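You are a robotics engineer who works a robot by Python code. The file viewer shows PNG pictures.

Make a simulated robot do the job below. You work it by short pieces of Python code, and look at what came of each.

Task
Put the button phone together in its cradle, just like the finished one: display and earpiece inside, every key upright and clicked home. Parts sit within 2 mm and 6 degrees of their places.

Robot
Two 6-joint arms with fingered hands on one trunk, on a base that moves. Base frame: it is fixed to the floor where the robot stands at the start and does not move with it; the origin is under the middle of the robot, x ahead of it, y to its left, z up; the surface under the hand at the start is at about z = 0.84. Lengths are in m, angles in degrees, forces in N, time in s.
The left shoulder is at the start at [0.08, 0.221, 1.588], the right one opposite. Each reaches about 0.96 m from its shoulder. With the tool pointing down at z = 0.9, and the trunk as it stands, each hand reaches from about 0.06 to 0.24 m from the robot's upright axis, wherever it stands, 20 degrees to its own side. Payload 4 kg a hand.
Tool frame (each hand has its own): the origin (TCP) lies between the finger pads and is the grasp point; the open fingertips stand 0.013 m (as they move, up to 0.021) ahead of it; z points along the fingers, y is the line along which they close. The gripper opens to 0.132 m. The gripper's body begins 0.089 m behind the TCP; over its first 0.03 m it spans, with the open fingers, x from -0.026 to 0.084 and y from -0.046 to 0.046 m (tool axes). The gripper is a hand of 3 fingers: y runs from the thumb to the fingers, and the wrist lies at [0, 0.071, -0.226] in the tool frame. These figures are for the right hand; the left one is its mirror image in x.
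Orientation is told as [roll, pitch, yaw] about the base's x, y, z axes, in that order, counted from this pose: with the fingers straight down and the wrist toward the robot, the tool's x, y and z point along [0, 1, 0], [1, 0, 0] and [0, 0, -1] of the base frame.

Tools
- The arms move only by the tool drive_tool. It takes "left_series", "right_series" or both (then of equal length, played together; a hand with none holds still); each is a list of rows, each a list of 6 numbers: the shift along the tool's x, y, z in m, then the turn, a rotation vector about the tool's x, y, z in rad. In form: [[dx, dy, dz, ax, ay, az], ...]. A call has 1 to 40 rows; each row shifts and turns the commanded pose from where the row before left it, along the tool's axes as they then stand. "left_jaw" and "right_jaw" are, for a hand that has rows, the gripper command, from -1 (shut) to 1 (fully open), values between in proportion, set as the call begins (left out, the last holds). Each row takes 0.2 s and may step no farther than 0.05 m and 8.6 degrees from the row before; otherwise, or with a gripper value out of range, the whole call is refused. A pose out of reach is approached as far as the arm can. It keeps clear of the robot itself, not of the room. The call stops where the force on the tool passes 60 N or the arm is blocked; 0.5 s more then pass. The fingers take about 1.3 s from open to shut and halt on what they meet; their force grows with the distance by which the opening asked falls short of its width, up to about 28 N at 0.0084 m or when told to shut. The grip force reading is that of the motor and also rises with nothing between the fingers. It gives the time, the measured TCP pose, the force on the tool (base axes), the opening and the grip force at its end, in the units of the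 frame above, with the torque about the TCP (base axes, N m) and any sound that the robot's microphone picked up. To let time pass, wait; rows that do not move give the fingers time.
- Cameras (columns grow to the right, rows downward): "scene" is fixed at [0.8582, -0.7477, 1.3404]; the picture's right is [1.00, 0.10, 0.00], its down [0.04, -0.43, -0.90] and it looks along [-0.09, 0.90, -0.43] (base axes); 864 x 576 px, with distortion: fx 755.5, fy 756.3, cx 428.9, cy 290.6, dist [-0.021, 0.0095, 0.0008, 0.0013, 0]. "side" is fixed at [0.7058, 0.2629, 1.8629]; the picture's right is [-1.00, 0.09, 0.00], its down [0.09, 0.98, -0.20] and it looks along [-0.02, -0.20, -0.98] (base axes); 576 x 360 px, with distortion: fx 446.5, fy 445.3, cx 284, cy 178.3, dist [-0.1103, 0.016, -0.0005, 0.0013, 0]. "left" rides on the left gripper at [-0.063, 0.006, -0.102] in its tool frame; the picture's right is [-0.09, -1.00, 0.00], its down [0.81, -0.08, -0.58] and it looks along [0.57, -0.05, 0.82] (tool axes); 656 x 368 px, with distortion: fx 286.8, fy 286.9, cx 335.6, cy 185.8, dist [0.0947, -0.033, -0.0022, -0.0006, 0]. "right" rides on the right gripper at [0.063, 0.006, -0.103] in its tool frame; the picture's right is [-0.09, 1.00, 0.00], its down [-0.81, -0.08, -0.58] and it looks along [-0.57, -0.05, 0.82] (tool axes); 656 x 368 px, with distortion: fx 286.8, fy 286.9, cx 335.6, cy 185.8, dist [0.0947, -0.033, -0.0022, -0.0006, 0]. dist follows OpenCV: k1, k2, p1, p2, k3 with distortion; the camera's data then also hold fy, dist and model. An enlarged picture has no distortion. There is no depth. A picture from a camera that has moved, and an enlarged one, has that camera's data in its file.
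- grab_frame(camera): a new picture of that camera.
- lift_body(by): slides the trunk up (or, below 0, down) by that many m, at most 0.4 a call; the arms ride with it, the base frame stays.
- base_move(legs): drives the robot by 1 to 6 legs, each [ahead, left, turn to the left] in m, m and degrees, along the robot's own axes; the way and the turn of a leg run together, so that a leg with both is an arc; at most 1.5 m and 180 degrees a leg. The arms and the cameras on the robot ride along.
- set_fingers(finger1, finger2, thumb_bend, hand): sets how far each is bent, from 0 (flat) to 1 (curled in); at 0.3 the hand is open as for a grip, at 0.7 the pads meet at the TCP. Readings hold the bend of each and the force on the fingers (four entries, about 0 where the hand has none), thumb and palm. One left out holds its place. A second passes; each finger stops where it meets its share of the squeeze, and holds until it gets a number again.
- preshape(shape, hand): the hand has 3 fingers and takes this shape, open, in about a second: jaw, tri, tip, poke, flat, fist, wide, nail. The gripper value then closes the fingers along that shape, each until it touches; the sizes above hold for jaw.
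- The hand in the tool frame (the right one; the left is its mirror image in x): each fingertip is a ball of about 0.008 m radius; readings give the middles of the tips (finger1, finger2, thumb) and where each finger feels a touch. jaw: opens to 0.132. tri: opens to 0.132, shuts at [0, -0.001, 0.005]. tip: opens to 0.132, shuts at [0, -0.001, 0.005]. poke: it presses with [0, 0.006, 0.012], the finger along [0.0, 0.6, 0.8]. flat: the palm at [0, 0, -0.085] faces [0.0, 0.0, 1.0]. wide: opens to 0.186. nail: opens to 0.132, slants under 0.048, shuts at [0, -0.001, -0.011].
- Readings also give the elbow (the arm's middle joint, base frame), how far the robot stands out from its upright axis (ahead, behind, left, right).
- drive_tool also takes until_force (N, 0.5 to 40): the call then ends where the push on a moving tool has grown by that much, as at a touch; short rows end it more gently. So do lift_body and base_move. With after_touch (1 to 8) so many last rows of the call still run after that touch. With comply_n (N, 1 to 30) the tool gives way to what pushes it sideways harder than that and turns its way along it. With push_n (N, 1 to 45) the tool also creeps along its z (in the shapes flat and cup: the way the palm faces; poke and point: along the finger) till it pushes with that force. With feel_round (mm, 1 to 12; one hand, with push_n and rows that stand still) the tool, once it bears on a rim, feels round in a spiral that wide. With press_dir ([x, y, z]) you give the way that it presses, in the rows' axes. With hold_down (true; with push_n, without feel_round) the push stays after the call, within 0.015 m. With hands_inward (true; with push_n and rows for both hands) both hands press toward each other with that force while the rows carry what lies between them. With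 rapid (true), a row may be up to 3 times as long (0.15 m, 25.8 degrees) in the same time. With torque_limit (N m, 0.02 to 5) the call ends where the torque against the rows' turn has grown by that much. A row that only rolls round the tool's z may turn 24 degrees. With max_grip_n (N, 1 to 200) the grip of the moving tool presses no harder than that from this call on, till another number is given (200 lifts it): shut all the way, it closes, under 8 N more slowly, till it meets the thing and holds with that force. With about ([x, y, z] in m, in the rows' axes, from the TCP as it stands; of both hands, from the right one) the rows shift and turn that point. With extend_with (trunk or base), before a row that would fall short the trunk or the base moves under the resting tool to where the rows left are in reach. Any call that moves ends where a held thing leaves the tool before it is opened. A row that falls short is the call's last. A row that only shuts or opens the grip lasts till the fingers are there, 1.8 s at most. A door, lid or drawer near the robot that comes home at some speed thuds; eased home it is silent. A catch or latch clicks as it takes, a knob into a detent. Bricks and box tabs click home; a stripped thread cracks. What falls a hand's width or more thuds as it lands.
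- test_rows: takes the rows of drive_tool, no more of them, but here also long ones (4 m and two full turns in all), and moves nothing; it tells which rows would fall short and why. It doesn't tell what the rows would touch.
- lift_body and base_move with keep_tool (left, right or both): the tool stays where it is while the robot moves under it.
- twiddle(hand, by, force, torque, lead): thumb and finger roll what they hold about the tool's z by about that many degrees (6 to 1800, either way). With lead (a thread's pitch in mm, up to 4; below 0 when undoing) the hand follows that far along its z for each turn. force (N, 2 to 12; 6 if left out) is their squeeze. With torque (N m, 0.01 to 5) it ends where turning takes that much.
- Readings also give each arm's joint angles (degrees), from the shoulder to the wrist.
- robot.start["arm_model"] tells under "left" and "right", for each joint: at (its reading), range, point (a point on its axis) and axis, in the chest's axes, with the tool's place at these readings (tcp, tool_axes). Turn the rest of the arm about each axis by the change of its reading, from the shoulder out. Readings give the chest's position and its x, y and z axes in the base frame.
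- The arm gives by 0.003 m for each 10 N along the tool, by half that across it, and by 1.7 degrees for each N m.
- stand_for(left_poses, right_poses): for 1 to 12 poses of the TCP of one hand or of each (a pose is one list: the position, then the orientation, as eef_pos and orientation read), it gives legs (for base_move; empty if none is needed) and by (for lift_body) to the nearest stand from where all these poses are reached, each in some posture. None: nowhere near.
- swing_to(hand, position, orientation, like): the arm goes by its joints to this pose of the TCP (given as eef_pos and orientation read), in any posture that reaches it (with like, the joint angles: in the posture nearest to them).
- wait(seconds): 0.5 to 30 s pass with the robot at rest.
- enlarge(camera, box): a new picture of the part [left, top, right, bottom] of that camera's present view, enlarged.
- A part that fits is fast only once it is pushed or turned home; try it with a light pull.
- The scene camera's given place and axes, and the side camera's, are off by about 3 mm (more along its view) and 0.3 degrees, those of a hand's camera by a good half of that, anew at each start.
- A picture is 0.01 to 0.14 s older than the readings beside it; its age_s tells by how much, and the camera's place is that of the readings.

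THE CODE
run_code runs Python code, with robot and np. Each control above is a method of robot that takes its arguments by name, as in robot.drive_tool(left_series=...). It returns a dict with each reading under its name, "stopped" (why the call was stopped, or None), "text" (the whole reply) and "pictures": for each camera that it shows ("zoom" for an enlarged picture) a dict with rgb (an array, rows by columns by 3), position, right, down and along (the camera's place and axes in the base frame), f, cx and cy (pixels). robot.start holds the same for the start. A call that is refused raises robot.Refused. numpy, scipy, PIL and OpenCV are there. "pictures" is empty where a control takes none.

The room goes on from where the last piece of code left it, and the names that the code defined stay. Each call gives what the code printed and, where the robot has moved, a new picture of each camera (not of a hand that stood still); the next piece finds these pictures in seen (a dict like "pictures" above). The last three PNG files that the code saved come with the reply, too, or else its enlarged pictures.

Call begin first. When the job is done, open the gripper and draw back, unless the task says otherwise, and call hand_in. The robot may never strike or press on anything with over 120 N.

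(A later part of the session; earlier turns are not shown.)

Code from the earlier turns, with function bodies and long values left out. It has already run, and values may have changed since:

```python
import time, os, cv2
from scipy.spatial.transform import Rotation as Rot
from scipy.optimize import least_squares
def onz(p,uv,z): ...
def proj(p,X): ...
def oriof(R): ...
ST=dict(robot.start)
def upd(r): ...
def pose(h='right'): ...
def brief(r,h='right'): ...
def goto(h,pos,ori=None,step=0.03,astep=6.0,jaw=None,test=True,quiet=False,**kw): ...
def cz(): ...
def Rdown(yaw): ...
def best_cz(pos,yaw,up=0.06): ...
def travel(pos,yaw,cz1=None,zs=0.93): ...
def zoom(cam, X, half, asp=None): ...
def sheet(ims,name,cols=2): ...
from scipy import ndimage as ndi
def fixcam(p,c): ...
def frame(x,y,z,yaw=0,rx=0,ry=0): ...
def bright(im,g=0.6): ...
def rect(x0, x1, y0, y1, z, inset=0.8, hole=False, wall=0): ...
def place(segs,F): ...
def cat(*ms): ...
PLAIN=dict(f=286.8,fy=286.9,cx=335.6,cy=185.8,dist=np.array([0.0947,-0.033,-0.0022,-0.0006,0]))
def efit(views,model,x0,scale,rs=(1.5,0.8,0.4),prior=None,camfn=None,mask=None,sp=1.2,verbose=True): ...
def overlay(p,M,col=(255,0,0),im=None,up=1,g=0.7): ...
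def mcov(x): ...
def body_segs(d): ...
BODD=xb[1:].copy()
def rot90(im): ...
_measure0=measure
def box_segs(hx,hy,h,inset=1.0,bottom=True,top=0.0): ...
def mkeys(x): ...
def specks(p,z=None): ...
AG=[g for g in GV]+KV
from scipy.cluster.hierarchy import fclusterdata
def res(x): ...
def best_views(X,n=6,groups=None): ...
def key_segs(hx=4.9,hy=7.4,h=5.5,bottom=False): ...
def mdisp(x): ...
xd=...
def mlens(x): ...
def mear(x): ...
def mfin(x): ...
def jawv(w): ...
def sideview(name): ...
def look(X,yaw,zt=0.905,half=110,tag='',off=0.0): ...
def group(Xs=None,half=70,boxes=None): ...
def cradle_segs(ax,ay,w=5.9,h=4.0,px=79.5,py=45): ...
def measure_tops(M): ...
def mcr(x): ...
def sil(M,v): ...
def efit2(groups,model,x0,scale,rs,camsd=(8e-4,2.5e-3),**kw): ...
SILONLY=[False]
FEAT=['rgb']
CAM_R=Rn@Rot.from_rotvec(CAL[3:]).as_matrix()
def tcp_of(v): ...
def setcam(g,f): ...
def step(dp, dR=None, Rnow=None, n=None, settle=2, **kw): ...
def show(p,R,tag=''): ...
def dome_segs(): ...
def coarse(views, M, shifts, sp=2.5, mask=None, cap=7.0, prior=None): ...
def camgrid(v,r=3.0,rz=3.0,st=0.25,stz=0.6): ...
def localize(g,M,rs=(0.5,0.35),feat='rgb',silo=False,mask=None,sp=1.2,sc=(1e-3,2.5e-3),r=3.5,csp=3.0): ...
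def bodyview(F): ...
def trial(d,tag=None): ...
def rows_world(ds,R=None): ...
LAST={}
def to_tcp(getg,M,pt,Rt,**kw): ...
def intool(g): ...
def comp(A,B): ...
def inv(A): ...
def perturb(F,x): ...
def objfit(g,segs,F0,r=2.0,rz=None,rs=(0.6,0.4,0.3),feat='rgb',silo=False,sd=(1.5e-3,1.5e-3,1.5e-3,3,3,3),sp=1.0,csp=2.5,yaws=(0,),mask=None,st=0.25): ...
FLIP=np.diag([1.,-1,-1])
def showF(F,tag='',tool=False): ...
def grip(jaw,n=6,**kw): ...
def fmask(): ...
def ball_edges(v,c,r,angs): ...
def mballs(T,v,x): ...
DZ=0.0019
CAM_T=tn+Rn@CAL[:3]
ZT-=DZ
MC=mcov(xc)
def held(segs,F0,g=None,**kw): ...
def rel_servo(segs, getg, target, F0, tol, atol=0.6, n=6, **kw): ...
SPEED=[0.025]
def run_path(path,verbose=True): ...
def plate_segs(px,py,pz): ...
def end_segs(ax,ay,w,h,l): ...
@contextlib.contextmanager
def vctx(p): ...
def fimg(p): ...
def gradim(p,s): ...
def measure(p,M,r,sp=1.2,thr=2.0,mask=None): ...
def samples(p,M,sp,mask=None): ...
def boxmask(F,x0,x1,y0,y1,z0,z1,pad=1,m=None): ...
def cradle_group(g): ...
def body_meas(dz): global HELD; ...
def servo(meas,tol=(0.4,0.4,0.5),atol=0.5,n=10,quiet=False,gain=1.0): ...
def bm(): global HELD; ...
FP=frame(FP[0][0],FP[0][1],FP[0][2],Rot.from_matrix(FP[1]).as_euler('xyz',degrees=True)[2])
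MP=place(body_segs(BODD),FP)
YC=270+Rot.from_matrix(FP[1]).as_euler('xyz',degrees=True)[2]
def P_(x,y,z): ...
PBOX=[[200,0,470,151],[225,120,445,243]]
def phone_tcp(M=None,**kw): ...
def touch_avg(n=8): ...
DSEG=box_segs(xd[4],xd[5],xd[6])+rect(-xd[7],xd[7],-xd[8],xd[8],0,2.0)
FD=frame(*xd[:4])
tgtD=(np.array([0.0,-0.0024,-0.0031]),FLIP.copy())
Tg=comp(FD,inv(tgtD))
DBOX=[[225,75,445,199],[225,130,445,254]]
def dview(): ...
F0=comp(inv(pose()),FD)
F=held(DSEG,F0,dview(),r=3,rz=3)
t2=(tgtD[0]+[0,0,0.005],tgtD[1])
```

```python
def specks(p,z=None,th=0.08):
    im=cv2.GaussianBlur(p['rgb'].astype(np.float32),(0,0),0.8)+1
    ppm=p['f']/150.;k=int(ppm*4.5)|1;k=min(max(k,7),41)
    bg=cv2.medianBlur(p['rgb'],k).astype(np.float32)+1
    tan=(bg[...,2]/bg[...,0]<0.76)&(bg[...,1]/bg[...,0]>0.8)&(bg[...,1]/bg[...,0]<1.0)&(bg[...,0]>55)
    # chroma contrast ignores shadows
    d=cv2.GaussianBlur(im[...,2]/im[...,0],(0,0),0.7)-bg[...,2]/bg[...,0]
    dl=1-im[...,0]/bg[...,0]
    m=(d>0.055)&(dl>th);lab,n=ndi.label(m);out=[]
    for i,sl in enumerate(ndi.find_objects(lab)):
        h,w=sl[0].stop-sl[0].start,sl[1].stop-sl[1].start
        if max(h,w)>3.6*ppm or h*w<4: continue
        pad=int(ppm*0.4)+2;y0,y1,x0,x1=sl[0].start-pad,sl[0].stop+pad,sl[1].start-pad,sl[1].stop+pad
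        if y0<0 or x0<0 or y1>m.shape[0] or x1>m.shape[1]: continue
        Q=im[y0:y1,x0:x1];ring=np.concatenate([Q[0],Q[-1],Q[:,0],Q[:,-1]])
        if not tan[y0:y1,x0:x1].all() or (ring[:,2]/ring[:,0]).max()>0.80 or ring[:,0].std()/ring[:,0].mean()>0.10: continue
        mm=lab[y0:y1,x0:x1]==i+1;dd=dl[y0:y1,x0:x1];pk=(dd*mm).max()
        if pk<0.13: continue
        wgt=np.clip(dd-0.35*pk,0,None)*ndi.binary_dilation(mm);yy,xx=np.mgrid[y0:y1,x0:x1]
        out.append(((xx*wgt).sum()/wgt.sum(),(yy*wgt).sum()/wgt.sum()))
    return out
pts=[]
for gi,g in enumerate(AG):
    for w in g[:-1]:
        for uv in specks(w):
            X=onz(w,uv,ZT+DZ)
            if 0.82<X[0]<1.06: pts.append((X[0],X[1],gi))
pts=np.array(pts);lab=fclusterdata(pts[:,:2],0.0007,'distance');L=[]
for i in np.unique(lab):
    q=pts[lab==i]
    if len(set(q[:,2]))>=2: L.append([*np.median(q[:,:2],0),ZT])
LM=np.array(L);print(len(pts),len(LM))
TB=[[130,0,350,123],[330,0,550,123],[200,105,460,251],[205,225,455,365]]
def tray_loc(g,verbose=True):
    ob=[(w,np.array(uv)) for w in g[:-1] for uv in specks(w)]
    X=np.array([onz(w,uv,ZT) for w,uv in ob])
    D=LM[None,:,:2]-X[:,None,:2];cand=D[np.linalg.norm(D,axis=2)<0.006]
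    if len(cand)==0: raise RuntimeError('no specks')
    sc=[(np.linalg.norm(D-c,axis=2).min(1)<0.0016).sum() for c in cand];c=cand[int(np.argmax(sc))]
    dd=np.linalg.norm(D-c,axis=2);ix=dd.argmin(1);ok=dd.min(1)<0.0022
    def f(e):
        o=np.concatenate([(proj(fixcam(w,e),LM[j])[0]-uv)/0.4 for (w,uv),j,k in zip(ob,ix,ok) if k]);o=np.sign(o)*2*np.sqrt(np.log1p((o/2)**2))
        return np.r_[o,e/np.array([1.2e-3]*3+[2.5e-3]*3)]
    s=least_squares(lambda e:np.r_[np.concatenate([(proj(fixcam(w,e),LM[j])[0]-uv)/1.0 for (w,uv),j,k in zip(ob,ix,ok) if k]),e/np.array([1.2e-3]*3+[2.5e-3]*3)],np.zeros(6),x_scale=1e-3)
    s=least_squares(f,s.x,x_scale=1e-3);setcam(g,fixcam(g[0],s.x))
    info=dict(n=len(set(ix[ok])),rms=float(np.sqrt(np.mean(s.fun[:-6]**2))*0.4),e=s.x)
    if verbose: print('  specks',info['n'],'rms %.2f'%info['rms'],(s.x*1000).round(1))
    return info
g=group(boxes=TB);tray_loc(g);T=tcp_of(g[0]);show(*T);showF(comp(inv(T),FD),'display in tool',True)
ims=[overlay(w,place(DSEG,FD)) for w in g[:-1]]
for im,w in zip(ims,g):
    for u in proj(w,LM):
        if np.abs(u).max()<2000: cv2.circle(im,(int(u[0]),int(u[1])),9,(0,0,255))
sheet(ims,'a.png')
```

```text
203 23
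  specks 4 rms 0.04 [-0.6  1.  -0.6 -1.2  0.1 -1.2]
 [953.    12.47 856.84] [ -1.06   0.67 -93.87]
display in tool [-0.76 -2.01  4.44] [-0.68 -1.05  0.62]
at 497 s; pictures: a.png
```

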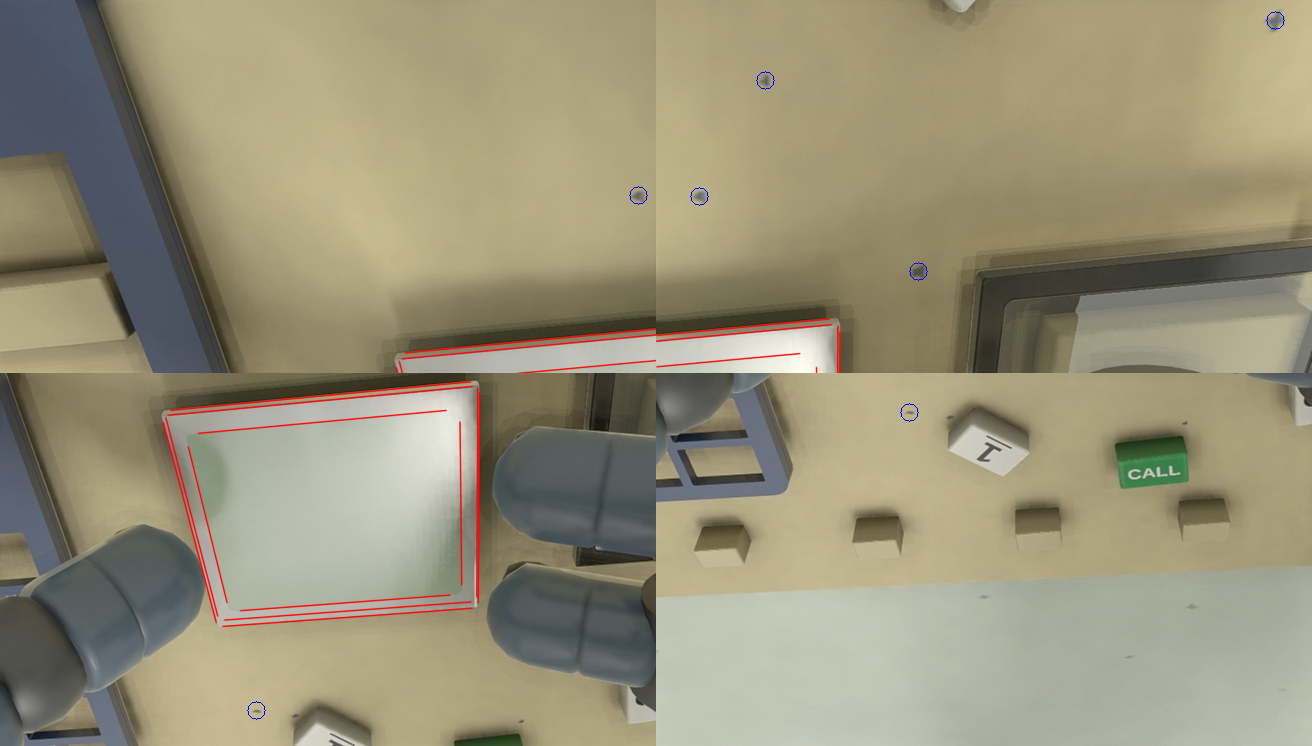

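```python
STATIC={'cover':MC}
def tray_meas(Tg,boxes=TB,verbose=False):
    def meas():
        g=group(boxes=boxes);i0=tray_loc(g,verbose)
        if i0['n']<3: print('few specks',i0)
        p,R=tcp_of(g[0]);LAST['g']=g;LAST['tcp']=(p,R)
        return Tg[0]-p,Tg[1]@R.T,R
    return meas
Tg=comp(FD,inv(tgtD))
servo(tray_meas((Tg[0]+[0,0,0.004],Tg[1])),tol=(0.8,0.6,0.8),atol=0.35)
ok=servo(tray_meas(Tg),tol=(0.8,0.7,0.2),atol=0.5,n=14,gain=0.9)
Fd=comp(inv(LAST['tcp']),FD);showF(Fd,'display in tool',True);print(ST['right_finger forces'])
sheet([overlay(LAST['g'][2],place(DSEG,FD)),zoom('scene',FD[0],50)['rgb'][100:473,100:756]],'a.png')
```

```text
[0] err tool mm [-0.75  0.38  3.51] deg [-0.73 -1.02  0.62] 
  [1] err tool mm [-0.46 -0.26  0.89] deg [-0.31 -0.46  0.13] 
  [2] err tool mm [ 0.42  0.46 -0.34] deg [-0.31 -0.03  0.11] OK
  [0] err tool mm [0.43 0.48 3.65] deg [-0.31 -0.04  0.11] 
  [1] err tool mm [ 0.07  0.96 -0.38] deg [ 0.18 -0.04  0.11] 
  [2] err tool mm [-0.38 -0.23 -0.5 ] deg [ 0.14 -0.04  0.1 ] 
  [3] err tool mm [ 0.33 -0.74  0.39] deg [ 0.15 -0.06  0.13] 
  [4] err tool mm [-0.82  0.14  0.24] deg [ 0.23 -0.12  0.1 ] 
  [5] err tool mm [-0.2  -0.29  0.24] deg [ 0.17 -0.06  0.11] 
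  [6] err tool mm [-0.33  0.44  0.05] deg [ 0.17 -0.11  0.11] OK
display in tool [-0.34 -1.95 -3.05] [ 0.18 -0.1   0.11]
[0.0, 0.1, 0.1, 0.2, 0.1, 0.0]
at 503 s; pictures: scene, right, side, a.png
```

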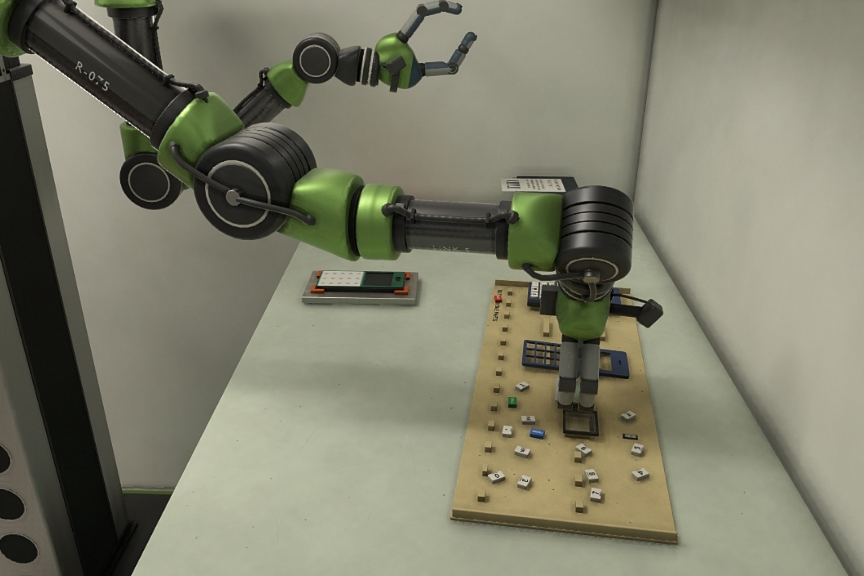

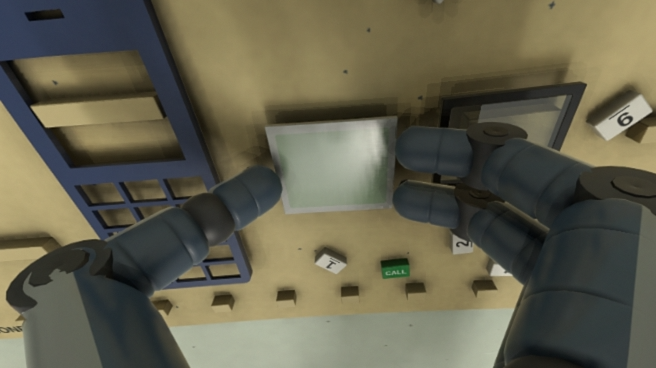

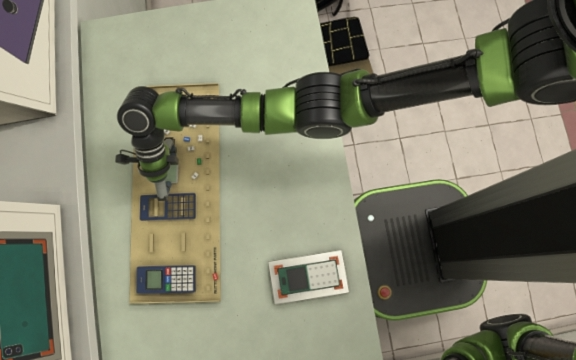

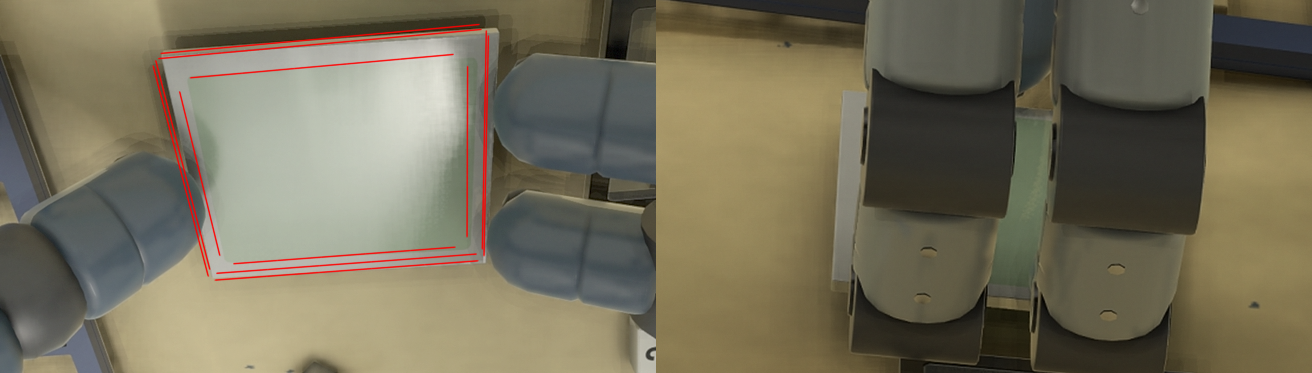

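```python
def objfit(g,segs,F0,r=2.0,rz=None,rs=(0.6,0.4,0.3),feat='rgb',silo=False,sd=(1.5e-3,1.5e-3,1.5e-3,3,3,3),sp=1.0,csp=2.5,yaws=(0,),tilts=((0,0),),mask=None,st=0.25,top=3):
    vs=g[:-1] if len(g)>1 else g;FEAT[0]=feat;SILONLY[0]=silo;Fi=F0
    try:
        cands=[(0,F0)]
        if r:
            rz_=r if rz is None else rz
            a=np.arange(-r,r+1e-6,st);b=np.arange(-rz_,rz_+1e-6,0.5)
            sh=np.stack(np.meshgrid(a,a,b),-1).reshape(-1,3)/1000;cands=[]
            for y in yaws:
                for t in tilts:
                    F=perturb(F0,np.array([0,0,0,t[0],t[1],y]));s=coarse(vs,place(segs,F),sh,csp,mask)*(1-0.003*(sh**2).sum(1)*1e6/2);k=np.argmax(s)
                    cands.append((s[k],(F[0]+sh[k],F[1])))
            cands.sort(key=lambda c:-c[0]);cands=cands[:top]
        best=None
        for s0,F in cands:
            x,info=efit(vs,lambda x:place(segs,perturb(F,x)),np.zeros(6),sd,rs=rs,verbose=False,sp=sp,mask=mask)
            F2=perturb(F,x);s=coarse(vs,place(segs,F2),np.zeros((1,3)),sp,mask)[0]*(0.5+0.5*info['inl'])
            if best is None or s>best[0]: best=(s,F2,info)
    finally: FEAT[0]='rgb';SILONLY[0]=False
    best[2]['score']=best[0]
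    return best[1],best[2]
DBOX=[[245,100,425,201],[245,130,425,231]]
F=held(DSEG,Fd,dview(),r=2,rz=1.5,yaws=(-2,-1,0,1,2),tilts=((0,0),(2,0),(-2,0)))
r=grip(-1,10,max_grip_n=3);print(r.get('right_touch'))
F=held(DSEG,F,dview(),r=2,rz=1.5,yaws=(-1,0,1),tilts=((0,0),(2,0),(-2,0)))
ims=[overlay(w,place(DSEG,F)) for w in LAST['gt'][:2]]
r=step([0,0,0.003],n=3);brief(r);print(r['right_finger forces'],r.get('right_touch'))
F=held(DSEG,F,dview(),r=2,rz=3.5,yaws=(0,),tilts=((0,0),(2,0),(-2,0)))
sheet(ims+[overlay(w,place(DSEG,F)) for w in LAST['gt'][:2]],'a.png')
```

```text
held (0.75,349) [ 0.07 -1.08 -4.17] [-0.06 -1.02 -1.12]
grip: open 0.0366 gf 3.2 [1.5, 1.4, 0.0, 0.0, 3.6, 0.0] F [0.6, 0.0, 1.0] [[0.0121, 0.0281, -0.0113], [-0.0116, 0.0263, -0.0113], [0.0, -0.0269, -0.0113]] None
[[0.013, 0.0223, -0.0029], [-0.0071, 0.0228, -0.003], [-0.0027, -0.0265, -0.0012]]
held (0.74,288) [-0.06 -1.71 -4.09] [-0.28 -1.09 -0.69]
t=506.5 right [0.9522, 0.0111, 0.8524] [0.0, -0.2, -93.4] F [-0.8, 0.8, -1.0] open 0.0365 gf 3.1 stop: None
[1.4, 1.5, 0.0, 0.0, 3.2, 0.0] [[0.0129, 0.0221, -0.0028], [-0.0067, 0.0223, -0.0027], [-0.0036, -0.0265, -0.0019]]
held (0.69,295) [ 0.2  -1.61 -4.54] [-0.36 -1.5  -0.72]
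at 507 s; pictures: scene, right, side, a.png
```

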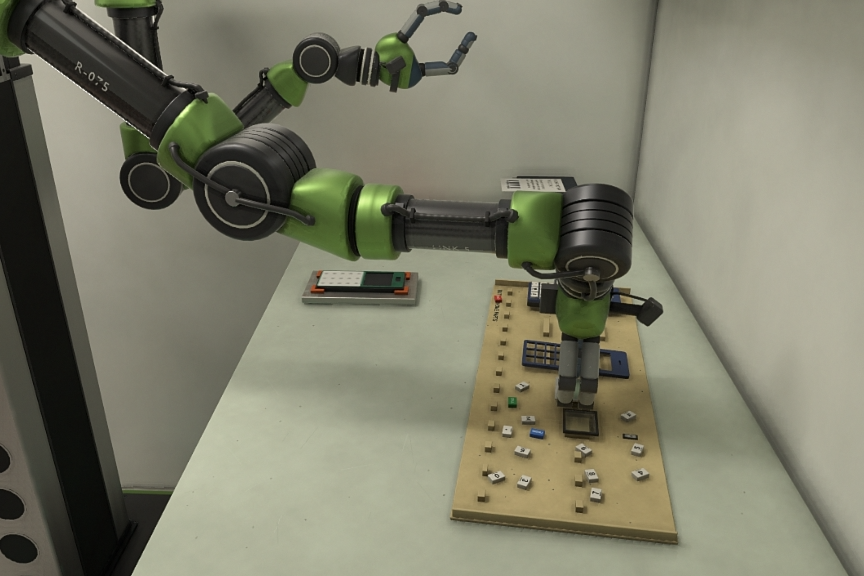

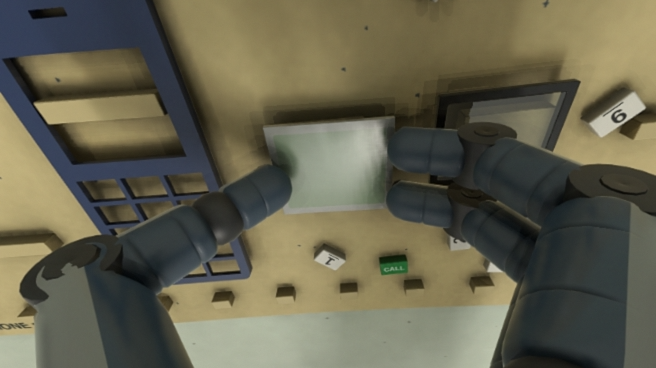

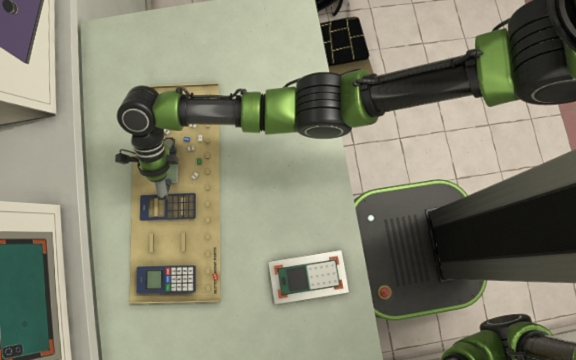

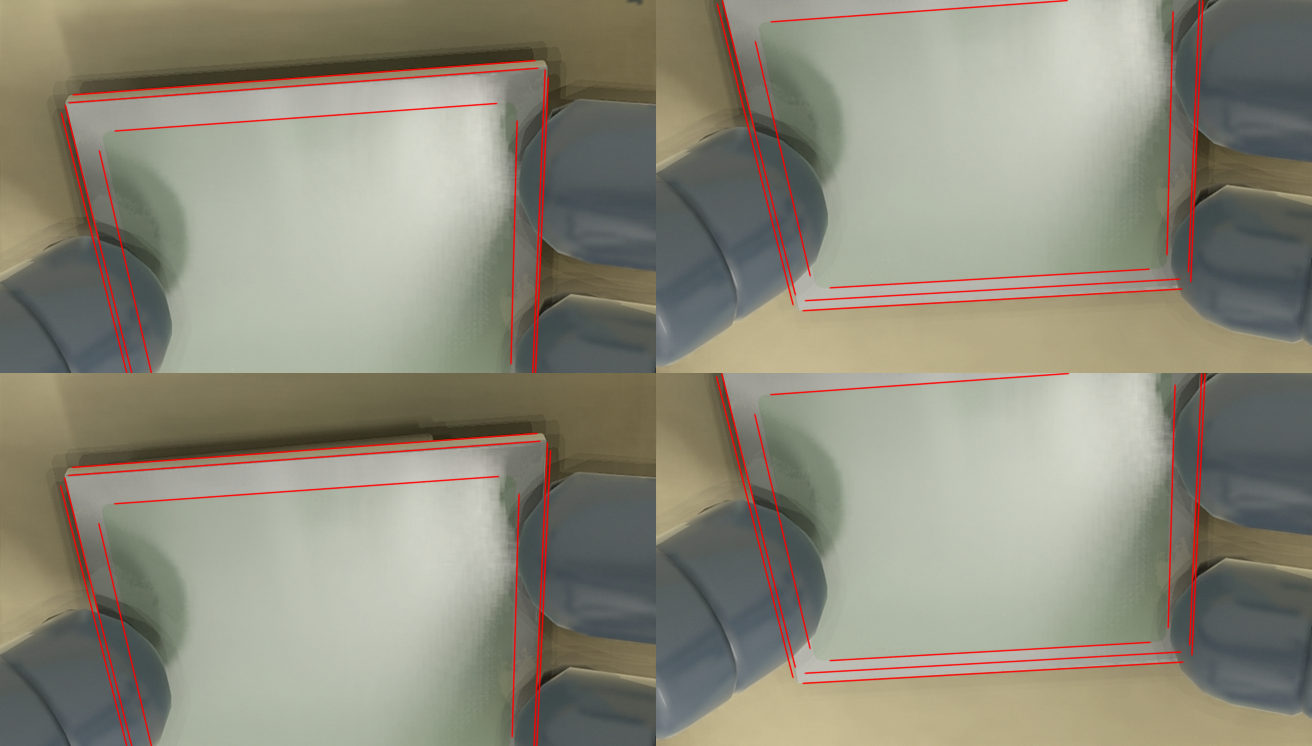

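```python
def isbottom(p,Wl): return Wl[:,2]*p.get('up',1)>1e-12
def seg_select(p,M):
    A,B,N,Wl=M;bottom=isbottom(p,Wl);vis=((p['position']-(A+B)/2)*N).sum(1)>0
    silo=p.get('silo',SILONLY[0]);k=(bottom==vis) if silo else (~bottom|vis)
    if 'sel' in p:
        s=np.zeros(len(A),bool);s[p['sel']]=True;k&=s
    uv=proj(p,(A+B)/2);H,W=p['rgb'].shape[:2];dep=((A+B)/2-p['position'])@np.array(p['along'])
    Lp=np.linalg.norm(B-A,axis=1)*p['f']/np.maximum(dep,0.02)
    k&=(dep>0.03)&(uv[:,0]>-Lp)&(uv[:,0]<W+Lp)&(uv[:,1]>-Lp)&(uv[:,1]<H+Lp)
    return np.where(k)[0],silo
def measure(p,M,r,sp=1.2,thr=2.0,mask=None):
    k,silo=seg_select(p,M)
    if len(k)==0: return None
    m=_measure0(p,(M[0][k],M[1][k],M[2][k],M[3][k]*(1e-4 if silo else 1)),r,sp,thr,mask)
    if m is not None: m['si']=k[m['si']]
    return m
def samples(p,M,sp,mask=None):
    k,_=seg_select(p,M)
    if len(k)==0: return np.zeros((0,3)),None,None
    A,B=M[0][k],M[1][k];L=np.linalg.norm(B-A,axis=1)*1000
    si=np.concatenate([np.full(max(1,int(l/sp)),i) for i,l in enumerate(L)]);t=np.concatenate([(np.arange(max(1,int(l/sp)))+.5)/max(1,int(l/sp)) for l in L])
    X=A[si]+(B-A)[si]*t[:,None];u=proj(p,X);d=proj(p,X+(B-A)[si]*1e-3)-u;d/=np.linalg.norm(d,axis=1)[:,None];n=np.stack([-d[:,1],d[:,0]],1)
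    H,W=p['rgb'].shape[:2];dep=(X-p['position'])@np.array(p['along'])
    ok=(u[:,0]>3)&(u[:,0]<W-4)&(u[:,1]>3)&(u[:,1]<H-4)&(dep>0.03)
    if mask is not None:
        q=dict(p);q.update(PLAIN);up=np.round(proj(q,X)).astype(int);ok&=mask[np.clip(up[:,1],0,367),np.clip(up[:,0],0,655)]==0
    return X[ok],u[ok],n[ok]
def intool(g):
    out=[]
    for w in g:
        w.setdefault('_fc',{});q=dict(w);q['position']=CAM_T.copy();q['right'],q['down'],q['along']=CAM_R.T;q['up']=-1;out.append(q)
    return out
def overlay(p,M,col=(255,0,0),im=None,up=1,g=0.7):
    if im is None:
        im=bright(p['rgb'],g)
        if up!=1: im=cv2.resize(im,None,fx=up,fy=up,interpolation=cv2.INTER_CUBIC)
    im=np.ascontiguousarray(im);q=dict(p);q.pop('sel',None);k,_=seg_select(q,M)
    for a,b in zip(M[0][k],M[1][k]):
        uv=(proj(p,np.linspace(a,b,6))+.5)*up-.5
        if np.abs(uv).max()<1e4: cv2.polylines(im,[np.round(uv*16).astype(np.int32)],False,col,1,cv2.LINE_AA,4)
    return im
r=step([0,0,0.012],n=3);brief(r)
F=held(DSEG,(np.array([-0.0004,-0.002,-0.003]),FLIP.copy()),dview(),r=1.5,rz=1.5,yaws=(0,-1),tilts=((0,0),(1.5,0),(-1.5,0)))
ims=[overlay(w,place(DSEG,F)) for w in LAST['gt'][:2]]
F2=held(DSEG,F,dview(),r=0,feat='chroma');HELD=F
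sheet(ims,'a.png')
```

```text
t=507.7 right [0.9524, 0.0112, 0.865] [0.0, -0.2, -93.4] F [-0.3, -0.6, -0.9] open 0.0365 gf 3.3 stop: None
held (0.83,347) [-0.75 -1.65 -2.78] [-0.36  0.01 -0.7 ]
held (0.82,329) [-0.72 -1.64 -2.79] [-0.27  0.18 -0.72]
at 508 s; pictures: scene, right, side, a.png
```

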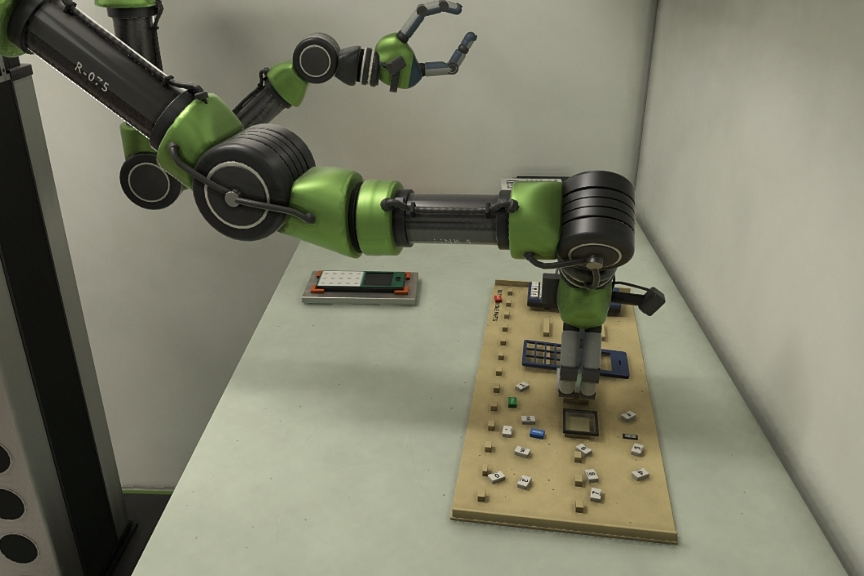

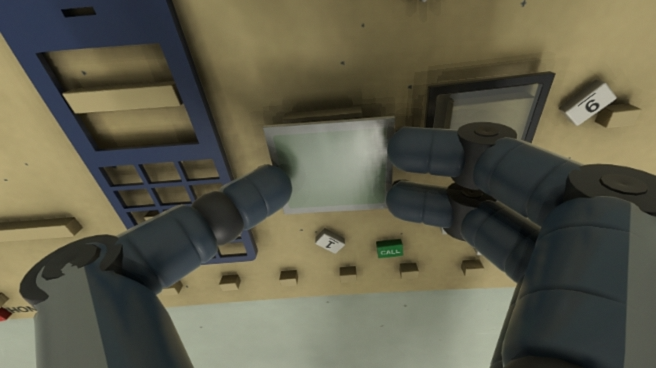

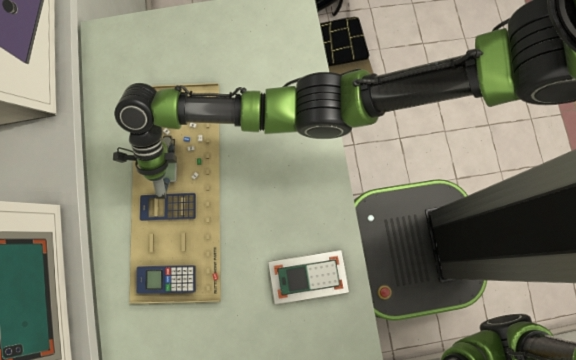

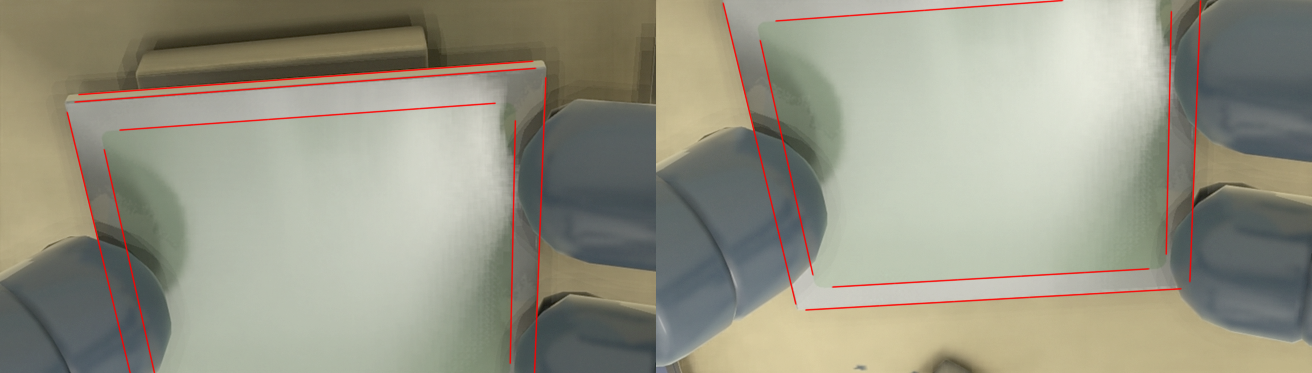

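```python
def place_meas(segs,Ft,dz,Msc,boxes,dims,hboxes=None,hkw={},lkw={},frameF=None,refit=True):
    def meas():
        global HELD
        g=group(boxes=boxes+(hboxes or []));mk=fmask();nb=len(boxes)
        if refit:
            gt=intool((g[nb:] if hboxes else g));HELD,i1=objfit(gt,segs,HELD,mask=mk,**dict(dict(r=0,rs=(0.6,0.4,0.3)),**hkw));LAST['gt']=gt
        else: i1={'inl':-1}
        gs=g[:nb]+[g[-1]];info=localize(gs,Msc,mask=boxmask(HELD,*dims,1,mk),**dict(dict(r=3.0),**lkw));setcam(g,gs[0])
        p,R=tcp_of(gs[0]);LAST['g']=g;LAST['tcp']=(p,R);LAST['info']=info
        rel=comp(inv(Ft),comp((p,R),HELD));e=Rot.from_matrix(rel[1]).as_euler('xyz',degrees=True);LAST['off']=rel[0]*1000;LAST['eul']=e
        print('   part off',(rel[0]*1000).round(2),e.round(2),'fit %.2f/%d %.2f'%(info['inl'],info['n'],i1['inl']),'F',ST['right_force'],np.array(ST['right_finger forces'])[[0,1,4]])
        if info['inl']<0.6: raise RuntimeError('weak fit')
        Tg=comp((Ft[0]+[0,0,dz],Ft[1]),inv(HELD));return Tg[0]-p,Tg[1]@R.T,R
    return meas
def PF(x,y,z,yaw=0): return comp(FP,frame(x/1000,y/1000,z/1000,yaw))
FDT=PF((BODD[3]+BODD[4])/2,0,0)   # display top level with the board
Tg=comp(FDT,inv(HELD));SPEED[0]=0.0125
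travel(Tg[0]+[0,0,0.015],oriof(Tg[1])[2]%360,1.42,zs=0.89)
HELD=held(DSEG,HELD,dview(),r=1,rz=1)
step([0,0,-0.008],n=3)
PB2=[[200,20,470,171],[225,170,445,293]]
dm=lambda dz:place_meas(DSEG,FDT,dz,MP,PB2,(-21,21,-24,24,-2,0),hboxes=DBOX)
servo(dm(0.004),tol=(0.6,0.6,0.8),atol=(0.5,0.4,0.25),n=6,quiet=True)
sheet([overlay(w,cat(MP,place(DSEG,comp(LAST['tcp'],HELD)))) for w in LAST['g'][:4]],'a.png')
```

```text
['6 rows', 'trunk 1.42', '32 rows'] [0.6787, 0.2819, 0.873] [-0.2, 0.0, -85.9] [-24.5, 7.1, 0.0, 97.3, 36.3, -86.4, 117.6] open 0.0365
held (0.62,355) [-0.53 -1.62 -3.05] [-0.5  -0.21 -0.53]
   part off [0.09 2.9  6.76] [-0.27  0.37  0.06] fit 0.70/326 0.76 F [1.1, 0.6, -0.6] [1.4 1.4 2.8]
   part off [0.17 0.34 5.2 ] [-0.12 -0.06  0.03] fit 0.66/296 0.78 F [0.2, 0.3, 0.3] [1.4 1.3 3. ]
   part off [0.07 0.06 3.05] [-0.2  -0.28  0.07] fit 0.66/303 0.84 F [0.4, -0.7, -0.3] [1.4 1.5 2.9]
   part off [-0.25  0.61  3.62] [-0.27  0.14  0.06] fit 0.66/287 0.73 F [0.7, 0.1, -0.6] [1.4 1.5 2.9]
  [3] err tool mm [ 0.25  0.6  -0.37] deg [ 0.28 -0.12 -0.06] OK
at 523 s; pictures: scene, right, left, side, a.png
```

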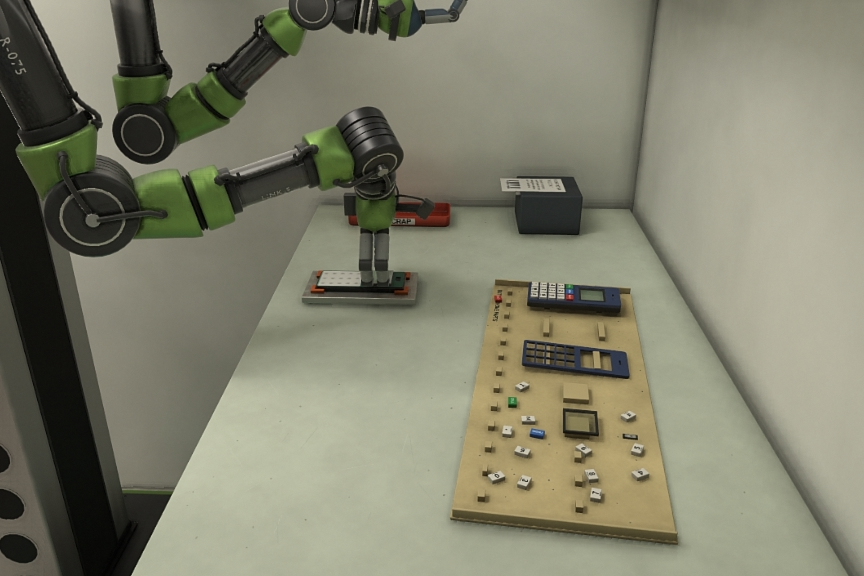

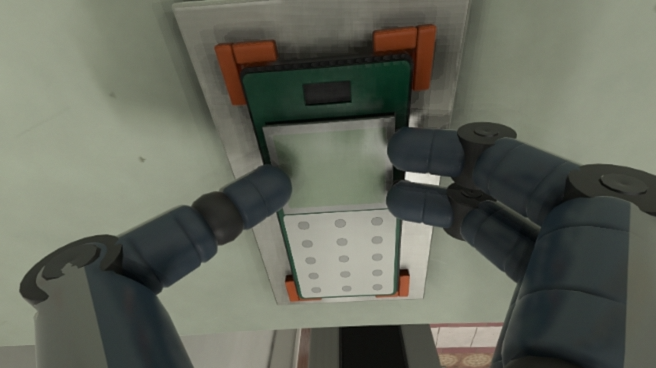

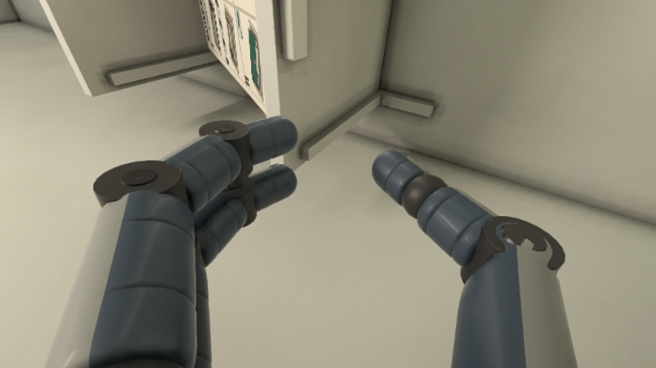

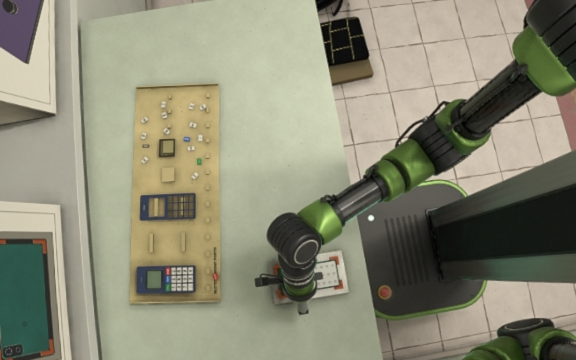

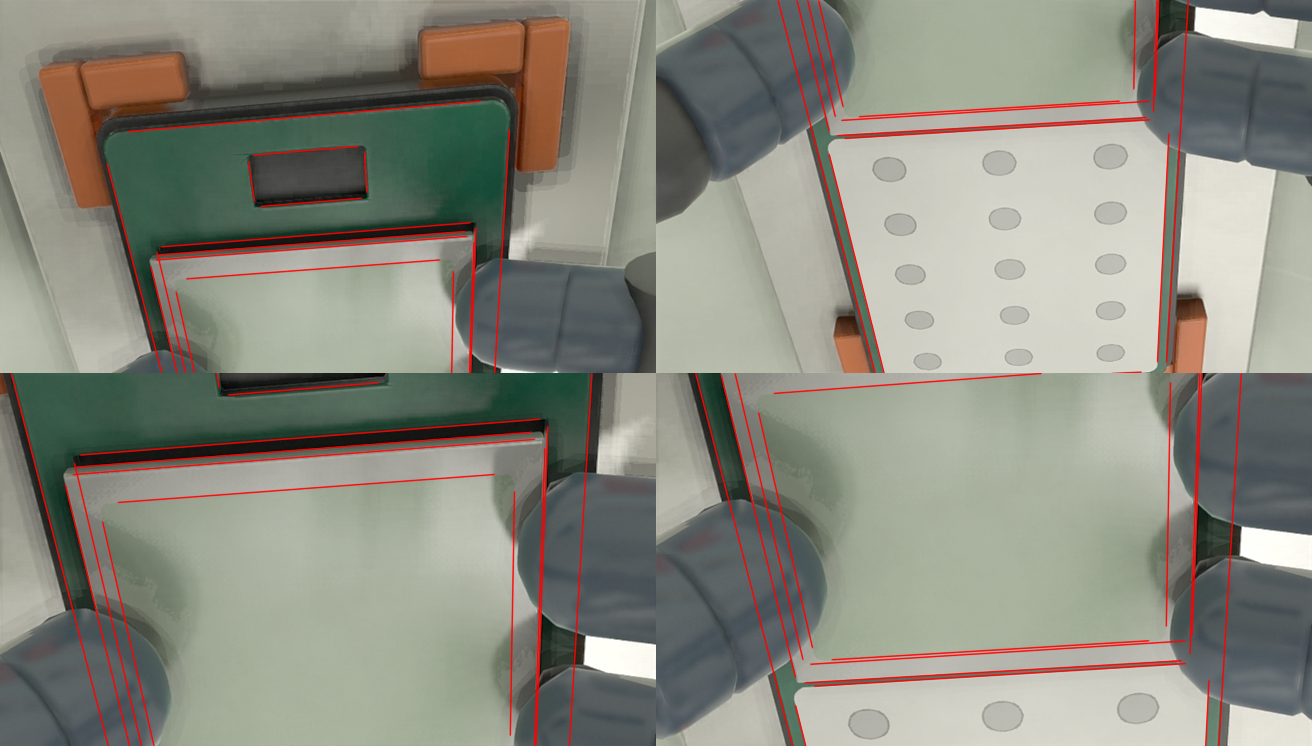

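```python
ok=servo(dm(0.0025),tol=(0.2,0.2,0.6),atol=(0.6,0.5,0.25),n=25,quiet=True,gain=0.8)
if ok:
    dzn=LAST['off'][2]
    r=step([0,0,-(dzn-0.9)/1000],Rnow=LAST['tcp'][1],n=2,settle=2);dm(0)();print(r.get('right_touch'))
sheet([overlay(w,cat(MP,place(DSEG,comp(LAST['tcp'],HELD)))) for w in LAST['g'][2:3]]+[LAST['g'][2]],'a.png')
```

```text
part off [-0.26  0.61  3.61] [-0.35  0.14  0.11] fit 0.65/294 0.76 F [0.7, 0.1, -0.6] [1.4 1.5 2.9]
   part off [-0.27  0.08  2.97] [-0.32  0.33  0.08] fit 0.65/291 0.83 F [0.3, 0.7, -0.6] [1.4 1.4 2.9]
   part off [ 0.59 -0.96  2.67] [-0.3   0.03  0.1 ] fit 0.71/288 0.83 F [-0.1, 0.1, -0.5] [1.4 1.4 2.9]
   part off [ 0.28 -0.72  1.99] [-0.3  -0.03  0.05] fit 0.72/285 0.83 F [-0.1, 0.2, -0.2] [1.4 1.4 2.9]
   part off [ 0.08 -0.34  3.37] [-0.28 -0.16  0.08] fit 0.66/285 0.84 F [-0.5, 0.0, 0.0] [1.4 1.3 3. ]
   part off [0.11 0.03 2.89] [-0.24 -0.28  0.02] fit 0.66/293 0.85 F [0.6, -0.2, 0.6] [1.4 1.3 2.9]
  [5] err tool mm [-0.12  0.02  0.4 ] deg [ 0.23  0.3  -0.02] OK
   part off [0.08 0.28 1.14] [0.06 0.04 0.04] fit 0.68/280 0.80 F [0.4, -1.2, 1.7] [1.7 1.9 4.4]
[[0.0123, 0.0223, -0.0016], [-0.0089, 0.0222, -0.0036], [-0.0012, -0.0255, -0.0021]]
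at 527 s; pictures: scene, side, a.png
```

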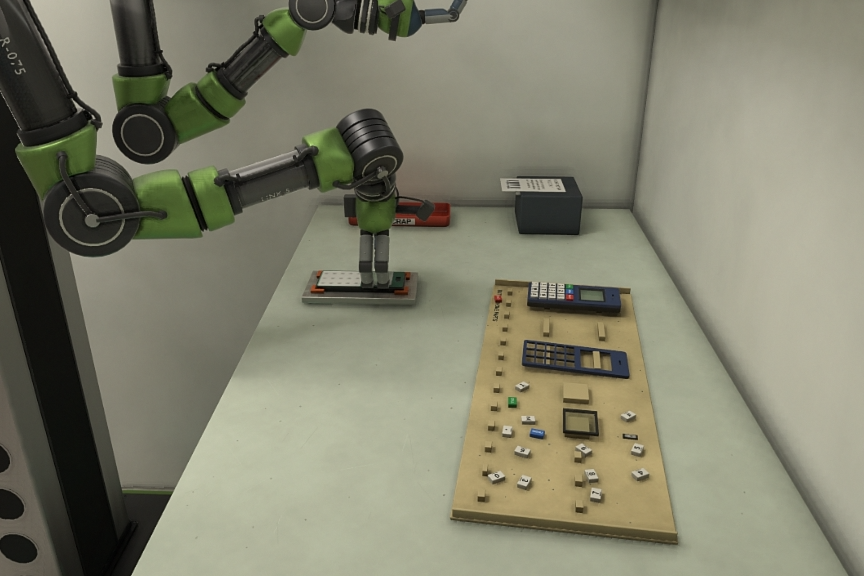

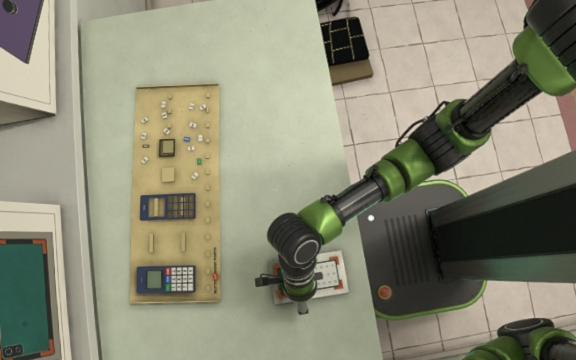

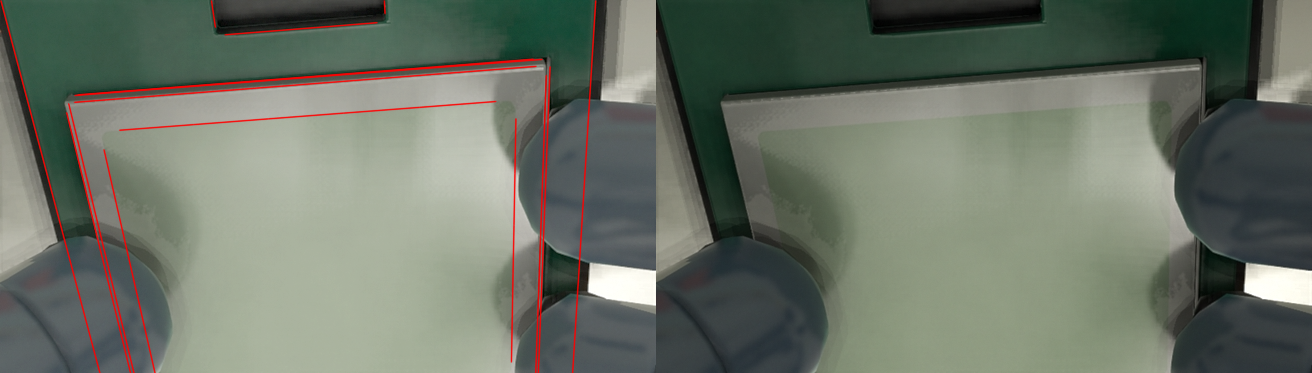

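```python
def sounds(r): return [l for l in r['text'].split('\n') if any(w in l.lower() for w in('sound','click','heard','thud','microphone'))]
r=grip(jawv(0.041),6);print(sounds(r))
step([0,0,0.012],n=3);grip(jawv(0.075),5)
def seat_check(segs,Ft,Msc,boxes,hboxes,dims,**hkw):
    g=group(boxes=boxes+hboxes);mk=fmask();nb=len(boxes);gs=g[:nb]+[g[-1]]
    info=localize(gs,Msc,mask=boxmask(comp(inv(tcp_of(g[0])),Ft),*dims,3,mk),r=3.0);setcam(g,gs[0]);LAST['g']=g;LAST['tcp']=tcp_of(g[0])
    F,i1=objfit(g[nb:],segs,Ft,mask=mk,**dict(dict(r=1.0,rz=1.5),**hkw));rel=comp(inv(Ft),F)
    e=Rot.from_matrix(rel[1]).as_euler('xyz',degrees=True)
    print('seat: off',(rel[0]*1000).round(2),e.round(2),'fit %.2f %.2f'%(info['inl'],i1['inl']));LAST['seat']=F;return rel[0]*1000,e
DTOP=box_segs(xd[4],xd[5],xd[6],bottom=False)+rect(-xd[7],xd[7],-xd[8],xd[8],0,2.0)
seat_check(DTOP,FDT,MP,[[200,0,470,151],[225,140,445,263]],[[245,70,425,171],[245,110,425,211]],(-20,20,-23,23,-1,0))
sheet([overlay(w,place(DTOP,LAST['seat'])) for w in LAST['g'][2:3]]+[LAST['g'][2],LAST['g'][3],zoom('scene',FDT[0],45)['rgb'][100:473,100:756]],'a.png')
```

```text
grip: open 0.0418 gf 0.1 [0.4, 0.3, 0.0, 0.0, 0.6, 0.0] F [-0.8, 0.0, 1.8] [[0.0123, 0.0275, -0.011], [-0.0121, 0.0282, -0.0108], [0.0002, -0.0302, -0.0121]] None
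[]
grip: open 0.0757 gf 0.0 [0.0, 0.0, 0.0, 0.0, 0.0, 0.0] F [0.0, 0.6, -0.1] [[0.0118, 0.046, 0.0053], [-0.0128, 0.0454, 0.0046], [0.0002, -0.0473, 0.0042]] None
seat: off [ 0.14 -0.    0.07] [-0.02 -0.1   0.19] fit 0.74 0.94
at 532 s; pictures: scene, right, side, a.png
```

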